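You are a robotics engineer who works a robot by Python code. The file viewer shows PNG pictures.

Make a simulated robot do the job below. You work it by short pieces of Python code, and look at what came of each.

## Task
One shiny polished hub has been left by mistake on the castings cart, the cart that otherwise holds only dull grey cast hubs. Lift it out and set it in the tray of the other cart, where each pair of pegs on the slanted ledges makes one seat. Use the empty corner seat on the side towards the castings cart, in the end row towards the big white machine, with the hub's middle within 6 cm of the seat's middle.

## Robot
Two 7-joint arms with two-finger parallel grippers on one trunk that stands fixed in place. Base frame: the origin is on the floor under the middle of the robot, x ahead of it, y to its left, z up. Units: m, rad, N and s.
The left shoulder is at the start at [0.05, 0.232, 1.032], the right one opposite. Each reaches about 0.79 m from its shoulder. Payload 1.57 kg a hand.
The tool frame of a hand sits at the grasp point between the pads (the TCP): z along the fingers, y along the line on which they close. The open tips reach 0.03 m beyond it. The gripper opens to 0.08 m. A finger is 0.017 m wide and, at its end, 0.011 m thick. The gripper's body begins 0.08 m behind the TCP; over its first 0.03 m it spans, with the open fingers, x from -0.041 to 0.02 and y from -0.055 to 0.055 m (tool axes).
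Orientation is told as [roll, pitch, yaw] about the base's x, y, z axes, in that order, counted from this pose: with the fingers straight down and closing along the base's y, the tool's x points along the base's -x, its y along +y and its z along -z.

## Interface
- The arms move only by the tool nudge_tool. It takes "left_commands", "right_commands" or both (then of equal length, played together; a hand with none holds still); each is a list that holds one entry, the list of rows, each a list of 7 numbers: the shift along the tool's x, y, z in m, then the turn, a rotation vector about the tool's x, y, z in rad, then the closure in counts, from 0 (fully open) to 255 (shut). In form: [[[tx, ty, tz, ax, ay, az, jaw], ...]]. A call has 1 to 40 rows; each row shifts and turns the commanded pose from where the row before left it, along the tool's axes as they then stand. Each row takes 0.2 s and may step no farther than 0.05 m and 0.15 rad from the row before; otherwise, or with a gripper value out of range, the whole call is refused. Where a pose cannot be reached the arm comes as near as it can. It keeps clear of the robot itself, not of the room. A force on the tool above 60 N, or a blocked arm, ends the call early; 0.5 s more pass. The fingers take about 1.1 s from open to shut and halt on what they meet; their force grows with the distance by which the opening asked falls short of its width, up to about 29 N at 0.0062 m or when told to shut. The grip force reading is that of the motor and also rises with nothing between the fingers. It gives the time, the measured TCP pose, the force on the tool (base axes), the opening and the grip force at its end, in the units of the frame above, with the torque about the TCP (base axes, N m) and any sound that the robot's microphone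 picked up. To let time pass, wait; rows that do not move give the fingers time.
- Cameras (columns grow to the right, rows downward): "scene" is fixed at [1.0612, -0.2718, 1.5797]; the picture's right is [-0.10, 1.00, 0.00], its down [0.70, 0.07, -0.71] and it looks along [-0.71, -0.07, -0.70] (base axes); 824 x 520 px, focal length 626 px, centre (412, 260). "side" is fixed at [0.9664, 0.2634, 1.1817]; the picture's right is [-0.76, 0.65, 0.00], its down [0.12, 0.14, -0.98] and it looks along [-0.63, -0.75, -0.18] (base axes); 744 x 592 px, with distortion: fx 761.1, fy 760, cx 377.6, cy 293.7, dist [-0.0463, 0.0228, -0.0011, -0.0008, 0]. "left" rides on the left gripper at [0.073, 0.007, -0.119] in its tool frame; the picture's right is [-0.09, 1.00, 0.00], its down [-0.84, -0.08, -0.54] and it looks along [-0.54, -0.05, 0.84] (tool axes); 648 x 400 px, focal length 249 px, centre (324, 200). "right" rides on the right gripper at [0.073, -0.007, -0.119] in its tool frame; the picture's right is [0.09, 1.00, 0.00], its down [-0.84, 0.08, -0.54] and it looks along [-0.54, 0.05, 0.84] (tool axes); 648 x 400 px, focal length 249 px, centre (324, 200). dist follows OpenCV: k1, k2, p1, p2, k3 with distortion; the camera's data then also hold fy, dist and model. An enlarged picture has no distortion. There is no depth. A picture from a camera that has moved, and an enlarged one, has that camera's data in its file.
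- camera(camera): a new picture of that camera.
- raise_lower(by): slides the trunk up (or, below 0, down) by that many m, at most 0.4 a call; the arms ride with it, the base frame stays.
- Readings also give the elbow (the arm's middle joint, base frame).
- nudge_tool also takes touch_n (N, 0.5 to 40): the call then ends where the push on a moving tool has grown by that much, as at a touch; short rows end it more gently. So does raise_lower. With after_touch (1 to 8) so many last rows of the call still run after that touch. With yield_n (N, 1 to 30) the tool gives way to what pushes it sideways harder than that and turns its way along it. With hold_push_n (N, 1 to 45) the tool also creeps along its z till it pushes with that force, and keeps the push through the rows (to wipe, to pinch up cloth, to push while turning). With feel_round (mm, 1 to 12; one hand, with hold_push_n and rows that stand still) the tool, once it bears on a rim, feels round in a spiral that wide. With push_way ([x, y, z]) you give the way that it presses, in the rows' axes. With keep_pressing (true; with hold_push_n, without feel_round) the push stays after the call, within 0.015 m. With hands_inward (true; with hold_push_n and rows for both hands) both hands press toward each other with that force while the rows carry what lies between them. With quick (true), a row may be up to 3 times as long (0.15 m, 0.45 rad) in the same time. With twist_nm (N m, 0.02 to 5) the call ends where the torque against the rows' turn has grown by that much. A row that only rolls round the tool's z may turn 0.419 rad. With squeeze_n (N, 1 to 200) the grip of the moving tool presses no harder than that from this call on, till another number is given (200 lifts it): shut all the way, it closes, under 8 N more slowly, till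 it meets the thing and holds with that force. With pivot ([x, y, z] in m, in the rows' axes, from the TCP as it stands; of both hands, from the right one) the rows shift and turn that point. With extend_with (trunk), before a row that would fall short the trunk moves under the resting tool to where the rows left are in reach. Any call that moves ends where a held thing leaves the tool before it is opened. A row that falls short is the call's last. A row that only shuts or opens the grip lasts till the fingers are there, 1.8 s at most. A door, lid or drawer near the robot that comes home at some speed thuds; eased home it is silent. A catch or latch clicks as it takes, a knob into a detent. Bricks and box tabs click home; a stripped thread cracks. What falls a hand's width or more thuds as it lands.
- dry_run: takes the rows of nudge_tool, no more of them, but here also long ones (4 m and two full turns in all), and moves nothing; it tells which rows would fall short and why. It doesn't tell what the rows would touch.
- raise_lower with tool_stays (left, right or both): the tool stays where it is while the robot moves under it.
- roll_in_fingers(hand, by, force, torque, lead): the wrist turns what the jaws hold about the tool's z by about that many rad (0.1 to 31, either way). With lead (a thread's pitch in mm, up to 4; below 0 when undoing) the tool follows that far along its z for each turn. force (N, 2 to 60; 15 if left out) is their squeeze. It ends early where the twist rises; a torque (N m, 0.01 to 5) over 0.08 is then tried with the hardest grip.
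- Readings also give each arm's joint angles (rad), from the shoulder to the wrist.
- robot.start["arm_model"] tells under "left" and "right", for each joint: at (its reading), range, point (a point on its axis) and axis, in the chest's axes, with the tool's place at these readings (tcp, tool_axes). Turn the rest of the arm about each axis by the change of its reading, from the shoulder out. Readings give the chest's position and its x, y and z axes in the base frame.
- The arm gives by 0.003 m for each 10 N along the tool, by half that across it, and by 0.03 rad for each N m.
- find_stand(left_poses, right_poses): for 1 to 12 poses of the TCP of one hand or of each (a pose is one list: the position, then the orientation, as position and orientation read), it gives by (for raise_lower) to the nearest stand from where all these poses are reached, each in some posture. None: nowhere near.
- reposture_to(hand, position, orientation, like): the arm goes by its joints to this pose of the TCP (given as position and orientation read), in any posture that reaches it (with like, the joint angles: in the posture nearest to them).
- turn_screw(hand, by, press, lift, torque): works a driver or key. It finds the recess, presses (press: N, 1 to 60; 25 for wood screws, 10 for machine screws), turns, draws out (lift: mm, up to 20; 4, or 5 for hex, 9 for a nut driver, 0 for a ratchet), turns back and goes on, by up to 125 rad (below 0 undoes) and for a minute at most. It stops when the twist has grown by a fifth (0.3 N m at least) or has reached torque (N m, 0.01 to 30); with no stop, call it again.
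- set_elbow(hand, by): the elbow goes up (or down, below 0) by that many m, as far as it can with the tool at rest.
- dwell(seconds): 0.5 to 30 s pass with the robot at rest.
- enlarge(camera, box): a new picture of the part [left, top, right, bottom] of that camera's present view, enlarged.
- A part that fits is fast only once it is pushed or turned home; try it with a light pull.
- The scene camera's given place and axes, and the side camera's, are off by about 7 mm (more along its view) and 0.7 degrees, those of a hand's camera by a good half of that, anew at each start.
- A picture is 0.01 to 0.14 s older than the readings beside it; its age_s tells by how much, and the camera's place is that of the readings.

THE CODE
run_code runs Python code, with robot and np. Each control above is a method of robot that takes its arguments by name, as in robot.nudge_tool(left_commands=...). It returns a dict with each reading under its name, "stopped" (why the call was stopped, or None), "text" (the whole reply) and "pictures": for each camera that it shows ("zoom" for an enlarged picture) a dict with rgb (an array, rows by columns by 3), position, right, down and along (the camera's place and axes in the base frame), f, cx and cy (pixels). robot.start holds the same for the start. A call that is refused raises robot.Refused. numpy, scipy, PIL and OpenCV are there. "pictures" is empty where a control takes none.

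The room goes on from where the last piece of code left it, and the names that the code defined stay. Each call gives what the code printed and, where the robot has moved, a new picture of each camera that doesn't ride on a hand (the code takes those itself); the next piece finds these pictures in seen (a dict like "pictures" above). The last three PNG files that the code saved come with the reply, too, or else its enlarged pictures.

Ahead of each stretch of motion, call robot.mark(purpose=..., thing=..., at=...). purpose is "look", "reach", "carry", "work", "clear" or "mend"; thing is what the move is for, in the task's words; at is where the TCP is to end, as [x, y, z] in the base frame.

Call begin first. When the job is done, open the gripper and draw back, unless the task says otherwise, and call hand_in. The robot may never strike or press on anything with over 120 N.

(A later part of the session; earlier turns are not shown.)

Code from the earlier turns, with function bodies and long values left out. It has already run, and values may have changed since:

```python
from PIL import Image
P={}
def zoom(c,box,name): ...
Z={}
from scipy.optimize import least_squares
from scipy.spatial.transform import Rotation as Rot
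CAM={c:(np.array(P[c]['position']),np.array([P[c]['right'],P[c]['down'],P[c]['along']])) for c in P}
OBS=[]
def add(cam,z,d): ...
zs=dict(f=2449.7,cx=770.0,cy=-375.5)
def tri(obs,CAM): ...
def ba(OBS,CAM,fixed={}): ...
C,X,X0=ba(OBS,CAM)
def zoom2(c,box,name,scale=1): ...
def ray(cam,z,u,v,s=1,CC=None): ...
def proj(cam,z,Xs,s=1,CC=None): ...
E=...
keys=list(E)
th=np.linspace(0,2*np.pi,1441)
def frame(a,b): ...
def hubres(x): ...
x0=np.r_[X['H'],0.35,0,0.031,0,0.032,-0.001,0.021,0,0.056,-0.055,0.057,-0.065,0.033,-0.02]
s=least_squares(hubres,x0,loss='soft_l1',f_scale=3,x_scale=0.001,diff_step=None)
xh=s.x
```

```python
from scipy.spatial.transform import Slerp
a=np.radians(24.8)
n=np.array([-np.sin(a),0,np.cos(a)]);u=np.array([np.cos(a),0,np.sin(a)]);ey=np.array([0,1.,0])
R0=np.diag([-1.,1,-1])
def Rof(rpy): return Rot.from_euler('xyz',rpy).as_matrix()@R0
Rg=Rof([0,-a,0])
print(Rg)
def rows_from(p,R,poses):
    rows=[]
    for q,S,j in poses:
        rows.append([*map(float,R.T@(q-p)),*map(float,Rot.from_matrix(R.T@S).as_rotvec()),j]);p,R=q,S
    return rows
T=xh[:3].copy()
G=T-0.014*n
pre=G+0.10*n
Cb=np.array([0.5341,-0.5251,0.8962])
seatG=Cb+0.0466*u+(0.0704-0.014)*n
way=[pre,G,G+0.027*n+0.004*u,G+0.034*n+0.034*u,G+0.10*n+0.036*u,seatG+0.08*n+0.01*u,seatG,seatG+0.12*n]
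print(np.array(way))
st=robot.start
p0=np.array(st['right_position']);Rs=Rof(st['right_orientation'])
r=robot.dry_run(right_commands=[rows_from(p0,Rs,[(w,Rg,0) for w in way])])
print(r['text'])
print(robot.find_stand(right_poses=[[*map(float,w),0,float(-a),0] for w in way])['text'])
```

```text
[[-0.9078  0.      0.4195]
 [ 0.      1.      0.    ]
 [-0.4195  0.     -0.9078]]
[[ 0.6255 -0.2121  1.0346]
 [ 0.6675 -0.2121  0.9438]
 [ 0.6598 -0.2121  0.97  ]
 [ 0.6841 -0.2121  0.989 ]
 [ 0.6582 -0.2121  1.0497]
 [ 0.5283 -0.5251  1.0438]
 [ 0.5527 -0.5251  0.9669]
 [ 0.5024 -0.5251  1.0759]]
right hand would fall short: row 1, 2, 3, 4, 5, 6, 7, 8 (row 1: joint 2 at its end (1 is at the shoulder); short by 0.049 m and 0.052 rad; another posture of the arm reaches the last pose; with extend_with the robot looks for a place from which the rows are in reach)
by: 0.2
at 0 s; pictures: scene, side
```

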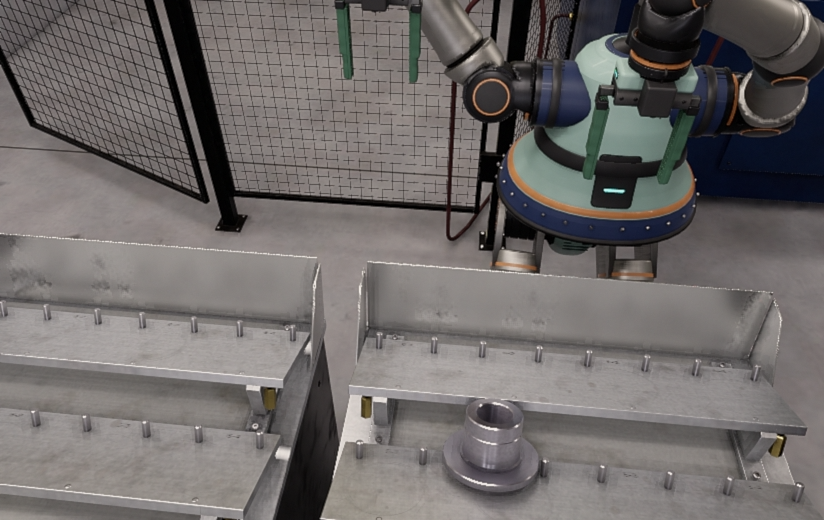

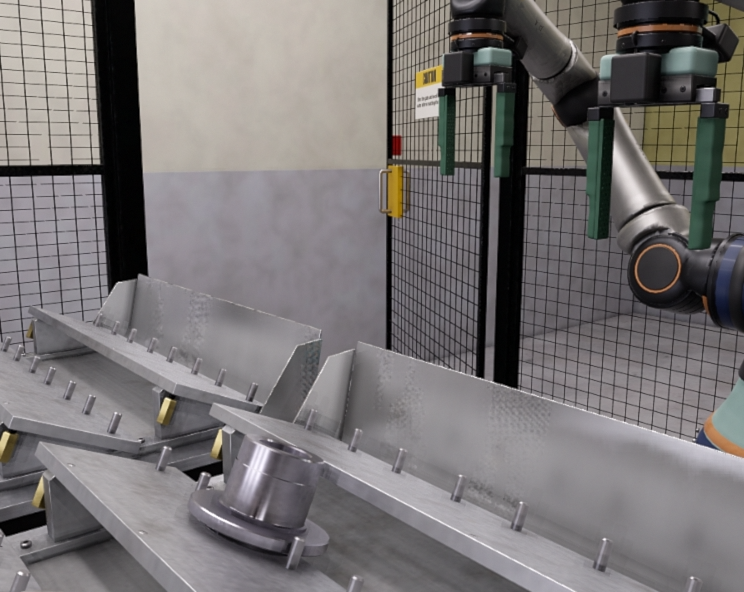

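```python
AM=robot.start['arm_model']
def fk(q,hand='right',chest=np.array([-0.0004,0.0012,1.0315])):
    m=AM[hand];R=np.eye(3);t=np.zeros(3);pts=[]
    for i in range(7):
        ax=np.array(m['axis'][i]);ax=ax/np.linalg.norm(ax);p=np.array(m['point'][i])
        pts.append(R@p+t+chest)
        Ri=Rot.from_rotvec(ax*(q[i]-m['at'][i])).as_matrix()
        t=R@(p-Ri@p)+t;R=R@Ri
    return R@np.array(m['tcp'])+t+chest,R@np.array(m['tool_axes']).T,np.array(pts)
q0=np.array(st['right_joint angles']);print(fk(q0))
rng=np.array(AM['right']['range'])
def ik(p,R,qi,dz=0,w=0.002):
    ch=np.array([-0.0004,0.0012,1.0315+dz])
    def f(q):
        a_,b_,_=fk(q,chest=ch);return np.r_[a_-p,0.3*Rot.from_matrix(b_@R.T).as_rotvec(),w*(q-qi)]
    s=least_squares(f,np.clip(qi,rng[:,0]+1e-3,rng[:,1]-1e-3),bounds=(rng[:,0],rng[:,1]))
    return s.x,np.linalg.norm(s.fun[:6])
rs=np.random.RandomState(0)
for dz in [0,0.1,0.2]:
    print('dz',dz)
    for w in way:
        wr=w+0.21*n; print('  wrist dist',np.linalg.norm(wr-np.array([0.05,-0.231,1.0315+dz])).round(3),end='')
    print()
    for k in range(14):
        q,e=ik(pre,Rg,rs.uniform(rng[:,0],rng[:,1]),dz,w=1e-4)
        if e<0.002: print(q,round(e,4),fk(q,chest=np.array([0,0,1.0315+dz]))[2][3])
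```

```text
(array([ 0.262 , -0.3932,  1.1859]), array([[-1.    , -0.0003,  0.0009],
       [-0.0003,  1.    ,  0.0001],
       [-0.0009,  0.0001, -1.    ]]), array([[ 0.0496, -0.1665,  1.0315],
       [ 0.0496, -0.2309,  1.0315],
       [ 0.0327, -0.2869,  1.0977],
       [ 0.0115, -0.4141,  1.2598],
       [ 0.088 , -0.4162,  1.3132],
       [ 0.2618, -0.3933,  1.3959],
       [ 0.2619, -0.3933,  1.3409]]))
dz 0
  wrist dist 0.525  wrist dist 0.54  wrist dist 0.538  wrist dist 0.566  wrist dist 0.561  wrist dist 0.529  wrist dist 0.524  wrist dist 0.524
[ 1.7936  0.4432 -1.244   1.0214 -1.8564  1.6682 -2.6086] 0.0 [ 0.316  -0.3412  1.0983]
[ 1.4665 -0.1849  0.2686  1.0209  2.7823  2.0065  3.0017] 0.0 [ 0.3409 -0.1831  1.0205]
[ 2.3644 -0.3292  2.5656  1.0212  0.7405  1.1133  2.8352] 0.0 [ 0.2599 -0.1472  1.2209]
[ 2.143   0.4296 -1.9835  1.0216 -1.2711  1.3412 -2.6109] 0.0 [ 0.2859 -0.338   1.1738]
[ 1.5132  0.218  -0.5004  1.0207  0.5866 -1.9582  0.3143] 0.0 [ 0.3401 -0.2863  1.0323]
[ 1.5953 -0.4014  0.7669  1.0207 -0.8945 -1.8551 -0.3623] 0.0 [ 0.326  -0.1298  1.0527]
[ 1.5192 -0.3064  0.523   1.0207 -0.6494 -1.9407 -0.2695] 0.0 [ 0.3343 -0.1527  1.0342]
[ 1.5327  0.2503 -0.5737  1.0212 -2.4745  1.9354 -2.7932] 0.0 [ 0.3384 -0.2945  1.0373]
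[ 2.3196 -0.3847  2.423   1.0212  0.8889  1.1656  2.7811] 0.0 [ 0.2638 -0.1338  1.2096]
[ 1.535   0.2534 -0.5808  1.0207  0.6747 -1.9331  0.3513] 0.0 [ 0.3383 -0.2952  1.0379]
[ 1.4763  0.1362 -0.3309  1.0211 -2.7517  2.0014 -2.9158] 0.0 [ 0.3431 -0.2656  1.0227]
dz 0.1
  wrist dist 0.497  wrist dist 0.53  wrist dist 0.523  wrist dist 0.548  wrist dist 0.532  wrist dist 0.499  wrist dist 0.509  wrist dist 0.487
[ 1.2442 -0.3681  0.5122  1.2257  2.5076  1.8371  2.816 ] 0.0 [ 0.3191 -0.1352  1.0587]
[ 2.2558 -0.4009  2.5653  1.226   0.911   0.8808  2.6848] 0.0 [ 0.2739 -0.1272  1.2927]
[ 1.4439  0.4812 -0.9885  1.2257  1.0085 -1.6571  0.573 ] 0.0 [ 0.318  -0.3535  1.1084]
[ 1.1944 -0.2614  0.3265  1.2257 -0.4345 -1.8986 -0.2173] 0.0 [ 0.3231 -0.1621  1.044 ]
[ 1.2374  0.2694 -0.4903  1.2257  0.5523 -1.8653  0.36  ] 0.0 [ 0.3264 -0.3013  1.0544]
[ 2.2559  0.3156 -2.5656  1.2264 -0.8864  0.8704 -2.6176] 0.0 [ 0.28   -0.3131  1.2977]
[ 2.2557 -0.401   2.565   1.2259  0.9112  0.8809  2.6846] 0.0 [ 0.2739 -0.1272  1.2927]
[ 2.2559 -0.4008  2.5656  1.226   0.9107  0.8806  2.6849] 0.0 [ 0.2739 -0.1272  1.2927]
[ 2.1045  0.4645 -2.2081  1.2256  1.8895 -1.0559  0.6471] 0.0 [ 0.289  -0.3496  1.2588]
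dz 0.2
  wrist dist 0.488  wrist dist 0.539  wrist dist 0.527  wrist dist 0.549  wrist dist 0.521  wrist dist 0.489  wrist dist 0.514  wrist dist 0.47
[ 1.7297  0.5708 -1.8652  1.284  -1.6837  1.0856 -2.3656] 0.0 [ 0.3059 -0.375   1.2666]
[ 1.3976  0.5733 -1.2966  1.2835  1.1069 -1.362   0.6889] 0.0 [ 0.305  -0.3756  1.1924]
[ 1.0787  0.3837 -0.6735  1.2837 -2.4852  1.6336 -2.6754] 0.0 [ 0.3022 -0.3307  1.114 ]
[ 1.0827  0.3879 -0.6824  1.2835  0.6641 -1.6302  0.4706] 0.0 [ 0.3023 -0.3317  1.1151]
[ 1.9703  0.4497 -2.3183  1.2841 -1.3446  0.8363 -2.3829] 0.0 [ 0.3055 -0.3469  1.3246]
[ 0.9295  0.0062 -0.0736  1.2835  0.0413 -1.7784  0.0703] 0.0 [ 0.2979 -0.2324  1.0713]
[ 1.3945  0.5725 -1.2911  1.2835  1.1035 -1.3645  0.6876] 0.0 [ 0.3049 -0.3754  1.1917]
[ 2.0752  0.3341 -2.5656  1.2834  2.058  -0.6908  0.6799] 0.0 [ 0.3048 -0.3183  1.353 ]
[ 1.0266 -0.4014  0.5367  1.2834  2.5394  1.6568  2.7927] 0.0 [ 0.2942 -0.1264  1.1038]
[ 1.0499  0.3473 -0.601   1.2837 -2.5491  1.6609 -2.7134] 0.0 [ 0.3017 -0.3216  1.1061]
at 0 s; pictures: none, as the robot has not moved
```

```python
ql=np.array(st['left_joint angles'])
pl,Rl,ptsl=fk(ql,'left')
for tgt in [pre]:
  for qi in [[1.79,0.44,-1.24,1.02,-1.86,1.67,-2.61],[2.14,0.43,-1.98,1.02,-1.27,1.34,-2.61],[1.95,0.46,-1.6,1.02,-1.55,1.5,-2.6]]:
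    q1,e=ik(tgt,Rg,np.array(qi),0,w=1e-3);print('target',q1,e)
    for s_ in np.linspace(0,1,9):
        p,R,pts=fk(q0+(q1-q0)*s_)
        d=(tgt-p0)/np.linalg.norm(tgt-p0);dev=(p-p0)-d*((p-p0)@d)
        print('  ',round(s_,2),p,'dev',np.linalg.norm(dev).round(3),'z',R[:,2],'elbow',pts[3])
q=q1
for w in way:
    q,e=ik(w,Rg,q,0,w=1e-3);print(w,q,round(e,4),fk(q)[2][3])
```

```text
target [ 1.7914  0.4425 -1.2392  1.0214 -1.8602  1.6703 -2.6092] 2.7568478887718136e-08
   0.0 [ 0.262  -0.3932  1.1859] dev 0.001 z [ 0.0009  0.0001 -1.    ] elbow [ 0.0115 -0.4141  1.2598]
   0.12 [ 0.2605 -0.4759  1.1508] dev 0.086 z [ 0.1565  0.157  -0.9751] elbow [-0.0072 -0.4679  1.198 ]
   0.25 [ 0.2802 -0.5287  1.089 ] dev 0.167 z [ 0.2499  0.2889 -0.9242] elbow [ 0.0021 -0.5053  1.1293]
   0.38 [ 0.3269 -0.5426  1.0208] dev 0.226 z [ 0.2805  0.3916 -0.8763] elbow [ 0.039  -0.5237  1.0669]
   0.5 [ 0.3944 -0.5171  0.9664] dev 0.25 z [ 0.2623  0.4515 -0.8529] elbow [ 0.0975 -0.522   1.0226]
   0.62 [ 0.4694 -0.4596  0.9393] dev 0.233 z [ 0.2251  0.4487 -0.8649] elbow [ 0.1668 -0.5004  1.0041]
   0.75 [ 0.5382 -0.3821  0.9434] dev 0.179 z [ 0.2127  0.3676 -0.9053] elbow [ 0.234  -0.4607  1.0138]
   0.88 [ 0.5917 -0.297   0.9765] dev 0.099 z [ 0.2703  0.2093 -0.9398] elbow [ 0.2868 -0.4058  1.0479]
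   1.0 [ 0.6255 -0.2121  1.0346] dev 0.0 z [ 0.4195 -0.     -0.9078] elbow [ 0.3158 -0.3398  1.0978]
target [ 2.1423  0.4299 -1.9818  1.0216 -1.2725  1.342  -2.6106] 2.036409406791331e-08
   0.0 [ 0.262  -0.3932  1.1859] dev 0.001 z [ 0.0009  0.0001 -1.    ] elbow [ 0.0115 -0.4141  1.2598]
   0.12 [ 0.2609 -0.4754  1.1422] dev 0.09 z [ 0.1774  0.239  -0.9547] elbow [-0.0136 -0.4693  1.1937]
   0.25 [ 0.2877 -0.5189  1.071 ] dev 0.171 z [ 0.2809  0.4309 -0.8576] elbow [-0.0042 -0.507   1.121 ]
   0.38 [ 0.3451 -0.514   0.9992] dev 0.221 z [ 0.2985  0.5698 -0.7657] elbow [ 0.0382 -0.5245  1.0595]
   0.5 [ 0.4192 -0.4654  0.9492] dev 0.228 z [ 0.2489  0.6432 -0.7242] elbow [ 0.1035 -0.521   1.0239]
   0.62 [ 0.4905 -0.3903  0.9296] dev 0.195 z [ 0.1786  0.6304 -0.7554] elbow [ 0.1761 -0.4974  1.022 ]
   0.75 [ 0.5476 -0.3118  0.9377] dev 0.142 z [ 0.153   0.5131 -0.8446] elbow [ 0.239  -0.4563  1.0529]
   0.88 [ 0.5913 -0.2498  0.9706] dev 0.079 z [ 0.2298  0.292  -0.9284] elbow [ 0.2781 -0.4014  1.1081]
   1.0 [ 0.6255 -0.2121  1.0346] dev 0.0 z [ 0.4195  0.     -0.9078] elbow [ 0.2855 -0.3369  1.1737]
target [ 1.9675  0.466  -1.6098  1.0215 -1.5695  1.5069 -2.5855] 1.6829197547550595e-07
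   0.0 [ 0.262  -0.3932  1.1859] dev 0.001 z [ 0.0009  0.0001 -1.    ] elbow [ 0.0115 -0.4141  1.2598]
   0.12 [ 0.2603 -0.4756  1.1472] dev 0.087 z [ 0.1667  0.1943 -0.9667] elbow [-0.0108 -0.4679  1.1967]
   0.25 [ 0.2825 -0.5246  1.0813] dev 0.168 z [ 0.2658  0.354  -0.8967] elbow [-0.0024 -0.5054  1.1268]
   0.38 [ 0.3336 -0.5308  1.0113] dev 0.224 z [ 0.2923  0.4744 -0.8304] elbow [ 0.036  -0.5238  1.0653]
   0.5 [ 0.4043 -0.4956  0.9587] dev 0.24 z [ 0.2615  0.5417 -0.7989] elbow [ 0.0968 -0.5222  1.0251]
   0.62 [ 0.4784 -0.4305  0.9353] dev 0.216 z [ 0.21    0.535  -0.8183] elbow [ 0.1673 -0.501   1.0142]
   0.75 [ 0.5426 -0.3523  0.9419] dev 0.161 z [ 0.1906  0.4372 -0.879 ] elbow [ 0.2329 -0.4622  1.0336]
   0.88 [ 0.5916 -0.2766  0.9754] dev 0.087 z [ 0.2544  0.249  -0.9345] elbow [ 0.2804 -0.409   1.0778]
   1.0 [ 0.6255 -0.2121  1.0346] dev 0.0 z [ 0.4195  0.     -0.9078] elbow [ 0.3009 -0.3453  1.1359]
[ 0.6255 -0.2121  1.0346] [ 1.9675  0.466  -1.6098  1.0215 -1.5695  1.5069 -2.5855] 0.0 [ 0.3009 -0.3453  1.1359]
[ 0.6675 -0.2121  0.9438] [ 1.7965  0.4034 -1.6506  0.8937 -1.6204  1.3264 -2.6376] 0.0 [ 0.3216 -0.3281  1.0923]
[ 0.6598 -0.2121  0.97  ] [ 1.8429  0.412  -1.6396  0.9109 -1.6065  1.3756 -2.6342] 0.0 [ 0.3176 -0.3305  1.1048]
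[ 0.6841 -0.2121  0.989 ] [ 1.8491  0.2552 -1.6193  0.5869 -1.5812  1.398  -2.8055] 0.0 [ 0.3287 -0.2858  1.1102]
[ 0.6582 -0.2121  1.0497] [ 1.9622  0.2919 -1.6019  0.6618 -1.5612  1.5131 -2.7714] 0.0 [ 0.3159 -0.2964  1.1407]
[ 0.5283 -0.5251  1.0438] [ 2.1346  1.1546 -1.7014  1.2274 -1.5708  1.5536 -3.002 ] 0.037 [ 0.167  -0.4922  1.1026]
[ 0.5527 -0.5251  0.9669] [ 1.9844  1.1661 -1.7544  1.24   -1.5708  1.3573 -3.002 ] 0.0332 [ 0.1739 -0.4938  1.082 ]
[ 0.5024 -0.5251  1.0759] [ 2.21    1.1754 -1.6695  1.2512 -1.5707  1.6599 -3.002 ] 0.0358 [ 0.1566 -0.495   1.1085]
at 0 s; pictures: none, as the robot has not moved
```

```python
def rpy(R): return [float(v) for v in Rot.from_matrix(R@R0).as_euler('xyz')]
def Rn(deg): return Rot.from_rotvec(n*np.radians(deg)).as_matrix()@Rg
for i,w in enumerate(way):
    out=[]
    for d in [0,-15,-30,15]:
        out.append(robot.find_stand(right_poses=[[*map(float,w),*rpy(Rn(d))]])['text'].replace('\n',' '))
    print(i,w,out)
for dz in [0,0.1,0.2]:
  q=np.array([1.95,0.46,-1.6,1.02,-1.55,1.5,-2.6])
  for w,d in zip(way,[0,0,0,0,0,-30,-30,-30]):
    q,e=ik(w,Rn(d),q,dz,w=1e-3);print(dz,w,q,round(e,4),fk(q)[2][3]+[0,0,dz])
```

```text
0 [ 0.6255 -0.2121  1.0346] ['by: 0.2', 'by: 0.2', 'by: 0.2', 'by: 0.2']
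1 [ 0.6675 -0.2121  0.9438] ['by: 0.1', 'by: 0.1', 'by: 0.1', 'by: 0.1']
2 [ 0.6598 -0.2121  0.97  ] ['by: 0.1', 'by: 0.1', 'by: 0.1', 'by: 0.1']
3 [ 0.6841 -0.2121  0.989 ] ['by: 0.1', 'by: 0.1', 'by: 0.1', 'by: 0.1']
4 [ 0.6582 -0.2121  1.0497] ['by: 0.2', 'by: 0.2', 'by: 0.2', 'by: 0.2']
5 [ 0.5283 -0.5251  1.0438] ['by: 0.2', 'by: 0.2', 'by: 0.2', 'by: 0.2']
6 [ 0.5527 -0.5251  0.9669] ['by: 0.1', 'by: 0.1', 'by: 0.1', 'by: 0.1']
7 [ 0.5024 -0.5251  1.0759] ['by: 0.2', 'by: 0.2', 'by: 0.2', 'by: 0.2']
0 [ 0.6255 -0.2121  1.0346] [ 1.9675  0.466  -1.6098  1.0215 -1.5695  1.5069 -2.5855] 0.0 [ 0.3009 -0.3453  1.1359]
0 [ 0.6675 -0.2121  0.9438] [ 1.7965  0.4034 -1.6506  0.8937 -1.6204  1.3264 -2.6376] 0.0 [ 0.3216 -0.3281  1.0923]
0 [ 0.6598 -0.2121  0.97  ] [ 1.8429  0.412  -1.6396  0.9109 -1.6065  1.3756 -2.6342] 0.0 [ 0.3176 -0.3305  1.1048]
0 [ 0.6841 -0.2121  0.989 ] [ 1.8491  0.2552 -1.6193  0.5869 -1.5812  1.398  -2.8055] 0.0 [ 0.3287 -0.2858  1.1102]
0 [ 0.6582 -0.2121  1.0497] [ 1.9622  0.2919 -1.6019  0.6618 -1.5612  1.5131 -2.7714] 0.0 [ 0.3159 -0.2964  1.1407]
0 [ 0.5283 -0.5251  1.0438] [ 2.0565  1.0744 -1.5829  0.987  -1.5687  1.6135 -2.7055] 0.0 [ 0.1894 -0.4803  1.105 ]
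0 [ 0.5527 -0.5251  0.9669] [ 1.8908  1.102  -1.6141  1.0301 -1.5403  1.4213 -2.6911] 0.0 [ 0.1932 -0.4846  1.0781]
0 [ 0.5024 -0.5251  1.0759] [ 2.1408  1.1019 -1.567   1.0295 -1.5827  1.7109 -2.6911] 0.0 [ 0.1767 -0.4845  1.113 ]
0.1 [ 0.6255 -0.2121  1.0346] [ 1.8143  0.5624 -1.6658  1.2263 -1.658   1.3331 -2.4597] 0.0 [ 0.3022 -0.371   1.1922]
0.1 [ 0.6675 -0.2121  0.9438] [ 1.6364  0.4434 -1.7009  0.9813 -1.6996  1.1507 -2.5543] 0.0 [ 0.3237 -0.3393  1.1469]
0.1 [ 0.6598 -0.2121  0.97  ] [ 1.6854  0.4708 -1.6919  1.0375 -1.6892  1.2006 -2.5354] 0.0 [ 0.3196 -0.3467  1.1601]
0.1 [ 0.6841 -0.2121  0.989 ] [ 1.6938  0.361  -1.6626  0.8067 -1.6466  1.2263 -2.6693] 0.0 [ 0.3303 -0.3162  1.1643]
0.1 [ 0.6582 -0.2121  1.0497] [ 1.8105  0.4377 -1.6448  0.9644 -1.6275  1.3436 -2.6019] 0.0 [ 0.3173 -0.3376  1.1954]
0.1 [ 0.5283 -0.5251  1.0438] [ 1.8534  1.2232 -1.6073  1.2089 -1.5556  1.3865 -2.6328] 0.0 [ 0.1643 -0.5009  1.164 ]
0.1 [ 0.5527 -0.5251  0.9669] [ 1.6849  1.1757 -1.6502  1.1413 -1.5256  1.1802 -2.6564] 0.0 [ 0.1808 -0.495   1.1449]
0.1 [ 0.5024 -0.5251  1.0759] [ 1.9174  1.2799 -1.5605  1.2876 -1.5743  1.4946 -2.6104] 0.0 [ 0.1471 -0.5073  1.1669]
0.2 [ 0.6255 -0.2121  1.0346] [ 1.6493  0.5861 -1.7265  1.284  -1.7714  1.156  -2.378 ] 0.0 [ 0.3054 -0.3773  1.2485]
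0.2 [ 0.6675 -0.2121  0.9438] [ 1.46    0.4042 -1.7357  0.9038 -1.7686  0.9738 -2.5383] 0.0 [ 0.3261 -0.3285  1.1974]
0.2 [ 0.6598 -0.2121  0.97  ] [ 1.5131  0.4529 -1.7346  1.0054 -1.7731  1.0239 -2.4949] 0.0 [ 0.3224 -0.3419  1.2124]
0.2 [ 0.6841 -0.2121  0.989 ] [ 1.5237  0.3579 -1.6953  0.803  -1.713   1.0529 -2.6301] 0.0 [ 0.332  -0.3154  1.2157]
0.2 [ 0.6582 -0.2121  1.0497] [ 1.6467  0.4796 -1.6902  1.0555 -1.7188  1.1712 -2.5164] 0.0 [ 0.3195 -0.3491  1.2496]
0.2 [ 0.5283 -0.5251  1.0438] [ 1.6367  1.273  -1.6509  1.279  -1.5497  1.1273 -2.6124] 0.0 [ 0.155  -0.5065  1.2368]
0.2 [ 0.5527 -0.5251  0.9669] [ 1.4624  1.1518 -1.6791  1.1072 -1.4921  0.9336 -2.6763] 0.0 [ 0.1866 -0.4918  1.2144]
0.2 [ 0.5024 -0.5251  1.0759] [ 1.6725  1.3616 -1.5786  1.3956 -1.5811  1.2323 -2.582 ] 0.0 [ 0.13   -0.5148  1.2395]
at 0 s; pictures: scene, side
```

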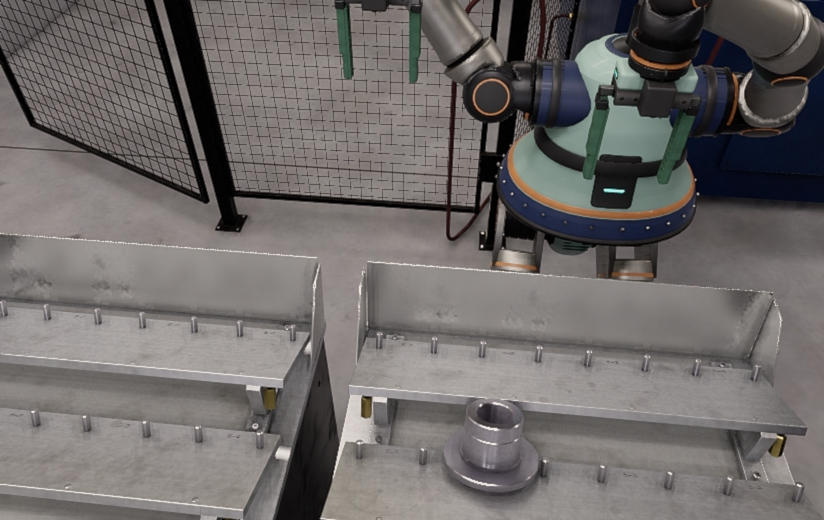

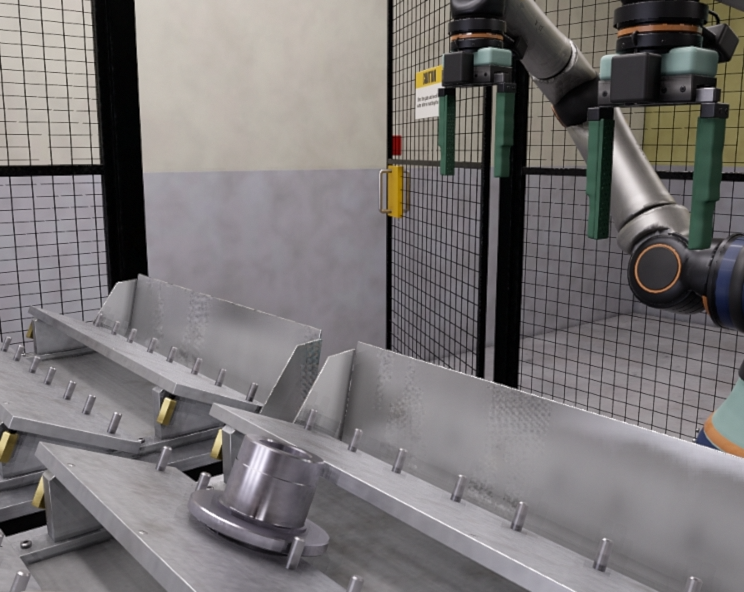

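```python
for dz in [0.15,0.2]:
 ch=np.array([-0.0004,0.0012,1.0315+dz])
 for h in [0.10,0.14,0.18]:
  tgt=G+h*n
  for qi in [[1.3,0.5,-1.0,1.3,-2.2,1.5,-2.5],[1.7,0.58,-1.7,1.28,-1.7,1.2,-2.4],[2.0,0.45,-2.3,1.28,-1.3,0.9,-2.4]]:
    q1,e=ik(tgt,Rg,np.array(qi),dz,w=1e-3)
    ps=np.array([fk(q0+(q1-q0)*s_,chest=ch)[0] for s_ in np.linspace(0,1,41)])
    d=(tgt-ps[0])/np.linalg.norm(tgt-ps[0]);dev=(ps-ps[0])-np.outer((ps-ps[0])@d,d)
    i=ps[:,2].argmin()
    print(dz,h,q1,'dev',np.linalg.norm(dev,axis=1).max().round(3),'lowest',ps[i],'end',tgt[2].round(3))
```

```text
0.15 0.1 [ 1.3408  0.506  -1.0044  1.2716 -2.171   1.5759 -2.5443] dev 0.253 lowest [ 0.5447 -0.373   0.9971] end 1.035
0.15 0.1 [ 1.7381  0.5819 -1.7046  1.2718 -1.708   1.2408 -2.4138] dev 0.237 lowest [ 0.5412 -0.3432  0.9962] end 1.035
0.15 0.1 [ 2.0502  0.4598 -2.2785  1.2719 -1.2855  0.9357 -2.4393] dev 0.214 lowest [ 0.549  -0.2669  0.9867] end 1.035
0.15 0.14 [ 1.3896  0.5314 -0.9796  1.3463 -2.1343  1.6682 -2.5134] dev 0.245 lowest [ 0.5207 -0.3852  1.0265] end 1.071
0.15 0.14 [ 1.8078  0.6186 -1.683   1.3464 -1.6796  1.3165 -2.3909] dev 0.23 lowest [ 0.5198 -0.3544  1.0278] end 1.071
0.15 0.14 [ 2.1441  0.4953 -2.2675  1.3465 -1.2685  0.9977 -2.4245] dev 0.208 lowest [ 0.5323 -0.2745  1.0218] end 1.071
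0.15 0.18 [ 1.4457  0.5463 -0.9539  1.399  -2.0943  1.7571 -2.4876] dev 0.238 lowest [ 0.4979 -0.3962  1.0541] end 1.107
0.15 0.18 [ 1.8764  0.6448 -1.6576  1.3992 -1.6442  1.393  -2.3763] dev 0.223 lowest [ 0.4988 -0.3656  1.0571] end 1.107
0.15 0.18 [ 2.2311  0.5245 -2.2497  1.3992 -1.2431  1.067  -2.4203] dev 0.203 lowest [ 0.507  -0.2996  1.0543] end 1.107
0.2 0.1 [ 1.2494  0.5187 -1.0302  1.2838 -2.2098  1.483  -2.5278] dev 0.255 lowest [ 0.5546 -0.3592  1.0088] end 1.035
0.2 0.1 [ 1.6563  0.5852 -1.7383  1.284  -1.7641  1.1501 -2.3767] dev 0.24 lowest [ 0.5503 -0.3317  1.0075] end 1.035
0.2 0.1 [ 1.9707  0.4495 -2.319   1.2841 -1.3439  0.8358 -2.383 ] dev 0.215 lowest [ 0.555  -0.2564  0.9954] end 1.035
0.2 0.14 [ 1.2914  0.5547 -1.0053  1.3809 -2.1739  1.5789 -2.4914] dev 0.247 lowest [ 0.53   -0.3721  1.0405] end 1.071
0.2 0.14 [ 1.7273  0.6326 -1.7193  1.3811 -1.7407  1.2261 -2.3467] dev 0.232 lowest [ 0.5393 -0.327   1.0415] end 1.071
0.2 0.14 [ 2.0724  0.4918 -2.3132  1.3812 -1.3346  0.8926 -2.3594] dev 0.208 lowest [ 0.5463 -0.2495  1.033 ] end 1.071
0.2 0.18 [ 1.341   0.5794 -0.9783  1.4554 -2.1325  1.6716 -2.4605] dev 0.239 lowest [ 0.5063 -0.3834  1.0704] end 1.107
0.2 0.18 [ 1.7971  0.6694 -1.6952  1.4555 -1.7073  1.3031 -2.3269] dev 0.225 lowest [ 0.5179 -0.3381  1.0735] end 1.107
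0.2 0.18 [ 2.1672  0.5289 -2.2994  1.4556 -1.3134  0.9577 -2.3499] dev 0.202 lowest [ 0.5295 -0.256   1.0686] end 1.107
at 0 s; pictures: none, as the robot has not moved
```

```python
pre=G+0.14*n
robot.mark(purpose='reach',thing='shiny polished hub',at=[float(v) for v in G])
r=robot.raise_lower(by=0.2);print(r['text'])
for c in ['left','right']:
    P[c+'1']=robot.camera(camera=c)['pictures'][c]
    Image.fromarray(P[c+'1']['rgb']).resize((1296,800),Image.LANCZOS).save(c+'.png')
```

```text
clock: 3.0
left_position: [0.405, -0.0681, 1.3416]
left_orientation: [0.0, -0.001, 0.001]
left_force: [-0.3, 0.1, -0.1]
left_moment: [0.0, -0.01, 0.02]
left_opening: 0.0799
left_grip_force: 0.0
left_joint angles: [2.318, -0.267, -1.6, 0.593, -0.939, 2.016, -2.143]
left_elbow: [0.2544, 0.1376, 1.4176]
right_position: [0.2619, -0.395, 1.3846]
right_orientation: [0.0, -0.001, 0.0]
right_force: [0.3, -0.5, 0.0]
right_moment: [0.02, 0.0, -0.01]
right_opening: 0.0798
right_grip_force: 0.1
right_joint angles: [0.246, 2.459, 0.216, 1.491, -0.648, 2.014, -3.012]
right_elbow: [0.0106, -0.4158, 1.4592]
trunk travel left (down, up): [-0.4, 0.043]
chest position: [0.0003, -0.0006, 1.2281]
chest axes: [[1.0, 0.0, -0.0002], [0.0, 1.0, 0.0002], [0.0002, -0.0002, 1.0]]
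at 3 s; pictures: scene, side, left.png, right.png
```

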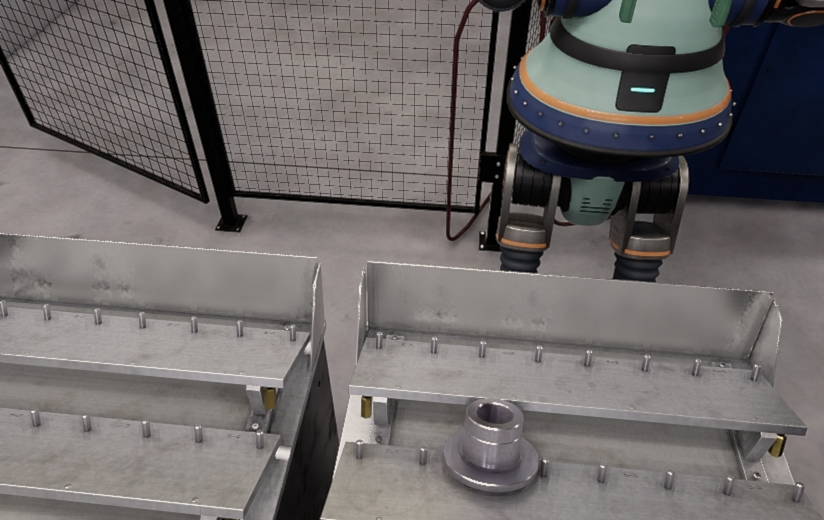

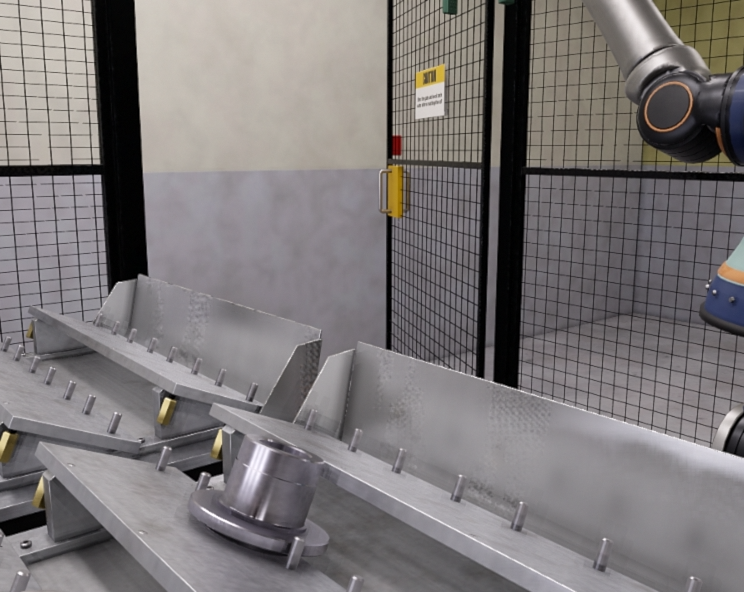

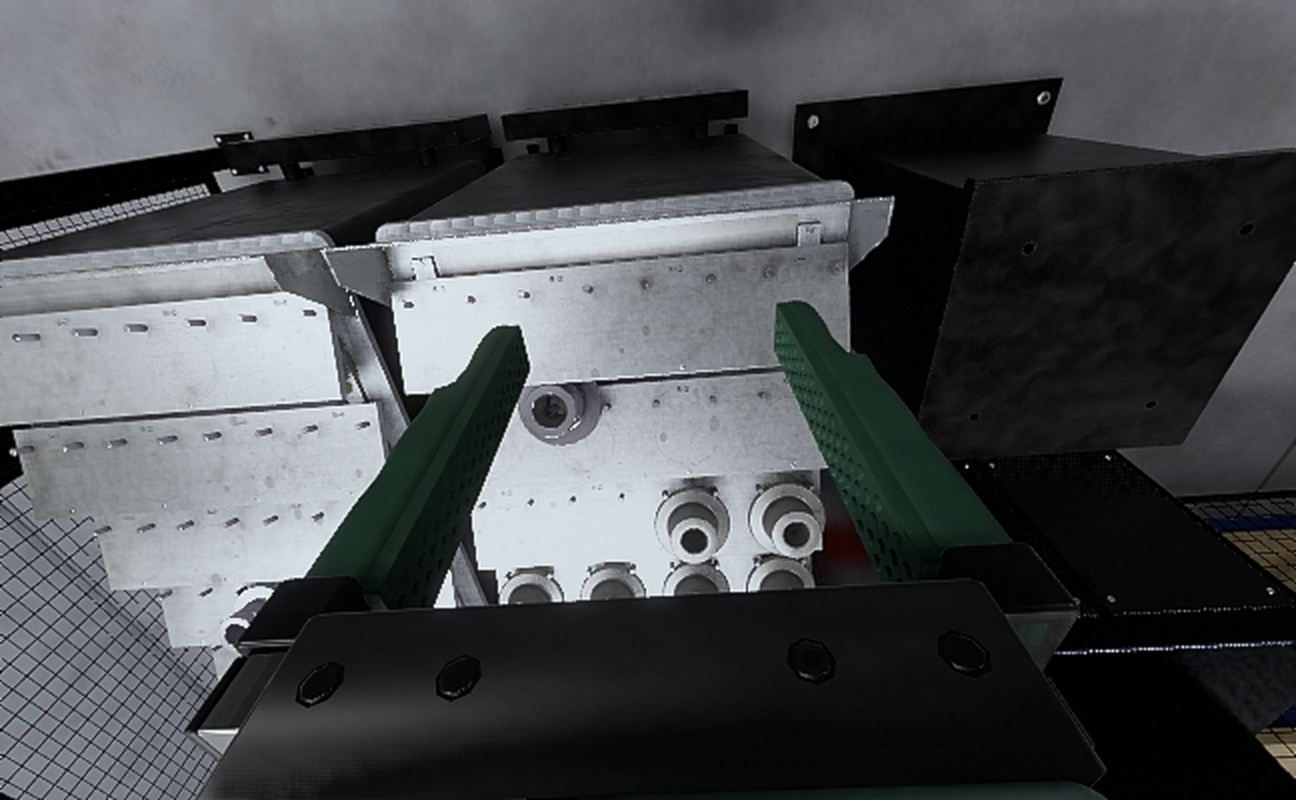

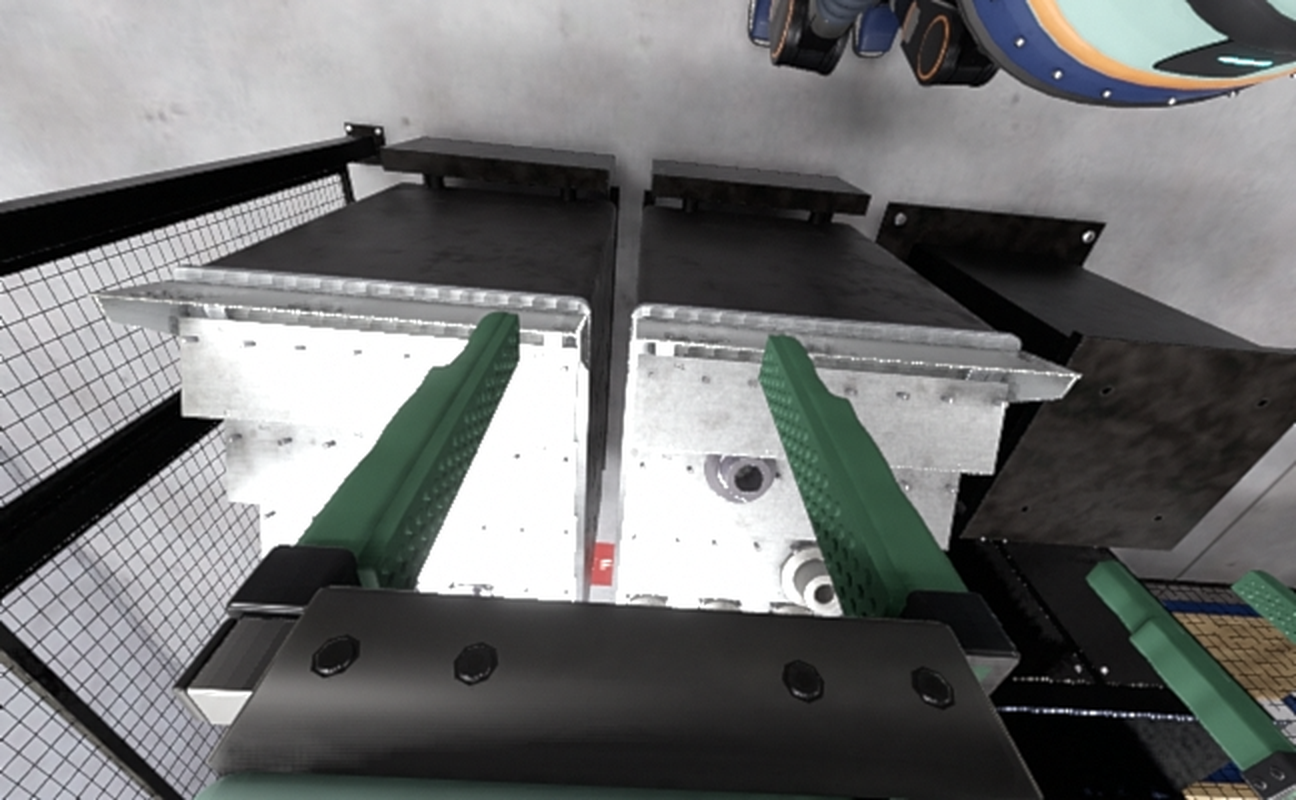

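```python
try:
    r=robot.reposture_to(hand='right',position=[float(v) for v in pre],orientation=rpy(Rg),like=[1.80,0.62,-1.85,1.38,-1.65,1.15,-2.35])
    print(r['text'])
    P['r2']=robot.camera(camera='right')['pictures']['right']
    Image.fromarray(P['r2']['rgb']).resize((1296,800),Image.LANCZOS).save('right.png')
except robot.Refused as e: print('refused',e)
```

```text
clock: 6.9
left_position: [0.4051, -0.0687, 1.3429]
left_orientation: [0.0, -0.001, 0.003]
left_force: [0.1, 0.3, -0.3]
left_moment: [-0.01, -0.02, 0.0]
left_opening: 0.0799
left_grip_force: 0.0
left_joint angles: [2.318, -0.264, -1.606, 0.604, -0.934, 2.009, -2.14]
left_elbow: [0.2569, 0.137, 1.4234]
right_position: [0.6094, -0.2121, 1.07]
right_orientation: [0.002, -0.432, 0.004]
right_force: [0.0, 0.2, 0.4]
right_moment: [0.02, -0.01, -0.01]
right_opening: 0.0798
right_grip_force: 0.0
right_joint angles: [1.784, 0.621, -1.81, 1.379, -1.681, 1.178, -2.344]
right_elbow: [0.2977, -0.387, 1.2809]
trunk travel left (down, up): [-0.4, 0.043]
chest position: [0.0009, -0.0016, 1.2308]
chest axes: [[1.0, 0.0, -0.0001], [0.0, 1.0, 0.0], [0.0001, 0.0, 1.0]]
at 7 s; pictures: scene, side, right.png
```

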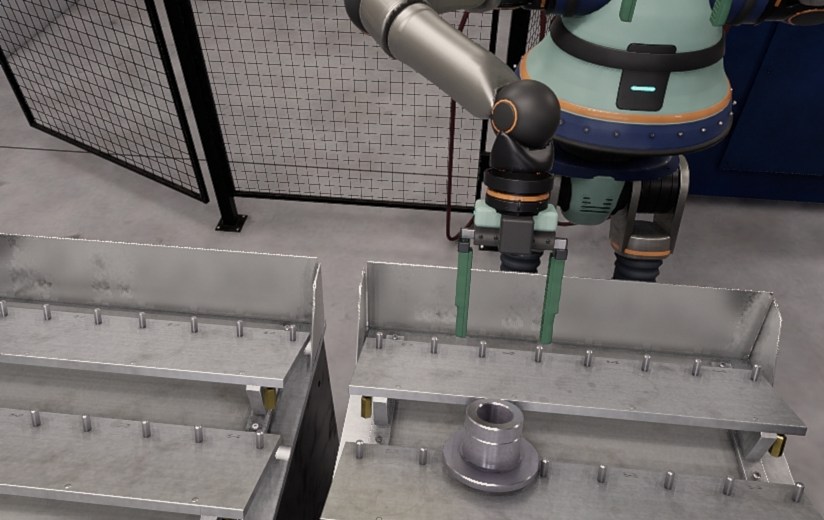

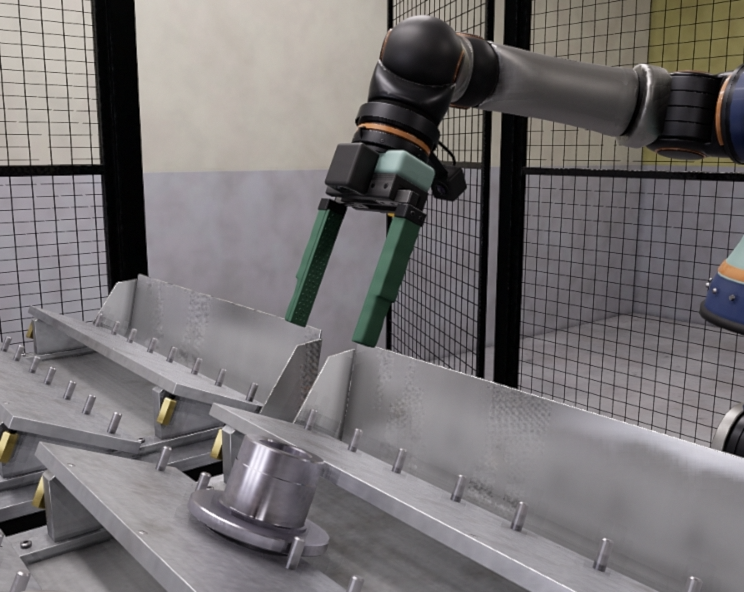

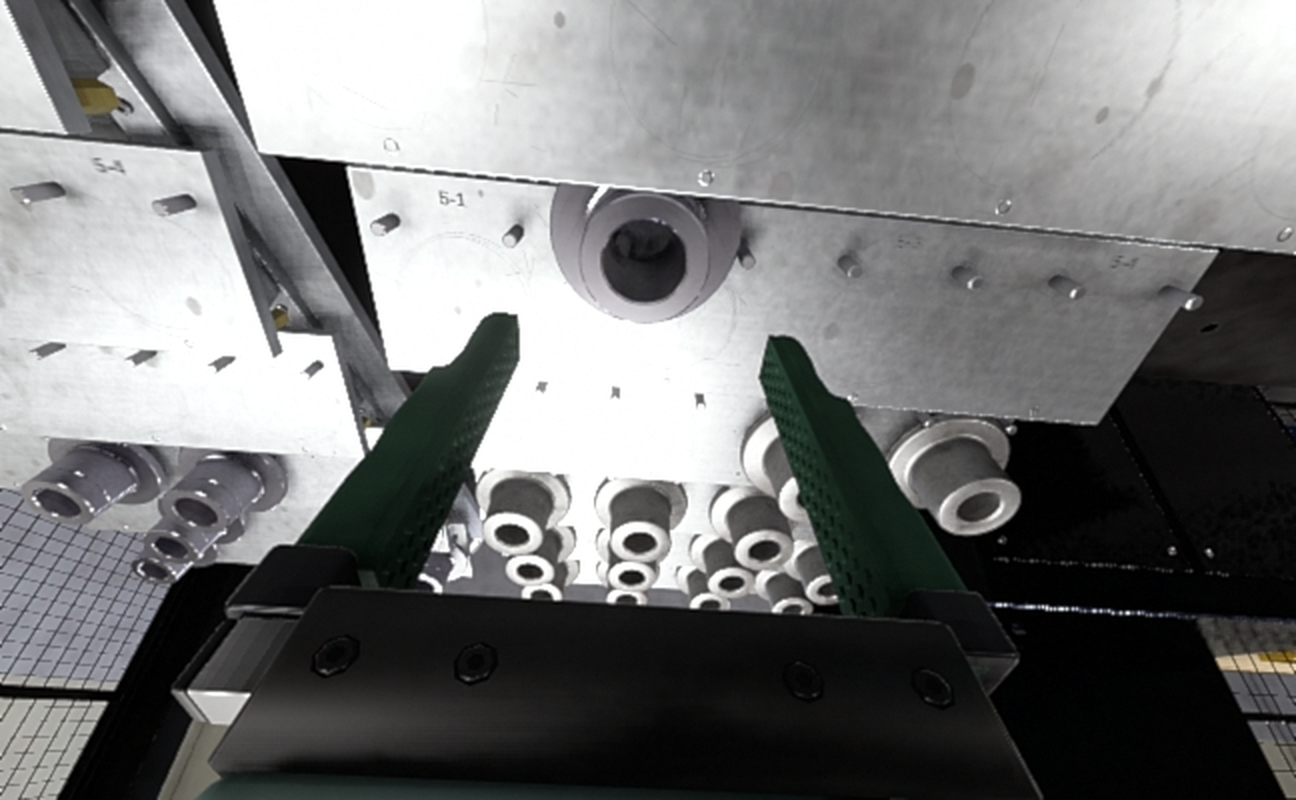

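```python
Z['g']=zoom2('right',[0,220,220,400],'z1',2)
Z['h']=zoom2('right',[440,220,648,400],'z2',2)
Z['i']=zoom2('right',[170,60,450,200],'z3',2)
```

```text
z1 (400, 648, 3) 553.0 720.0 -44.4
z2 (400, 648, 3) 553.0 -72.0 -44.4
z3 (400, 648, 3) 575.9 356.4 362.0
at 7 s; pictures: z1.png, z2.png, z3.png
```

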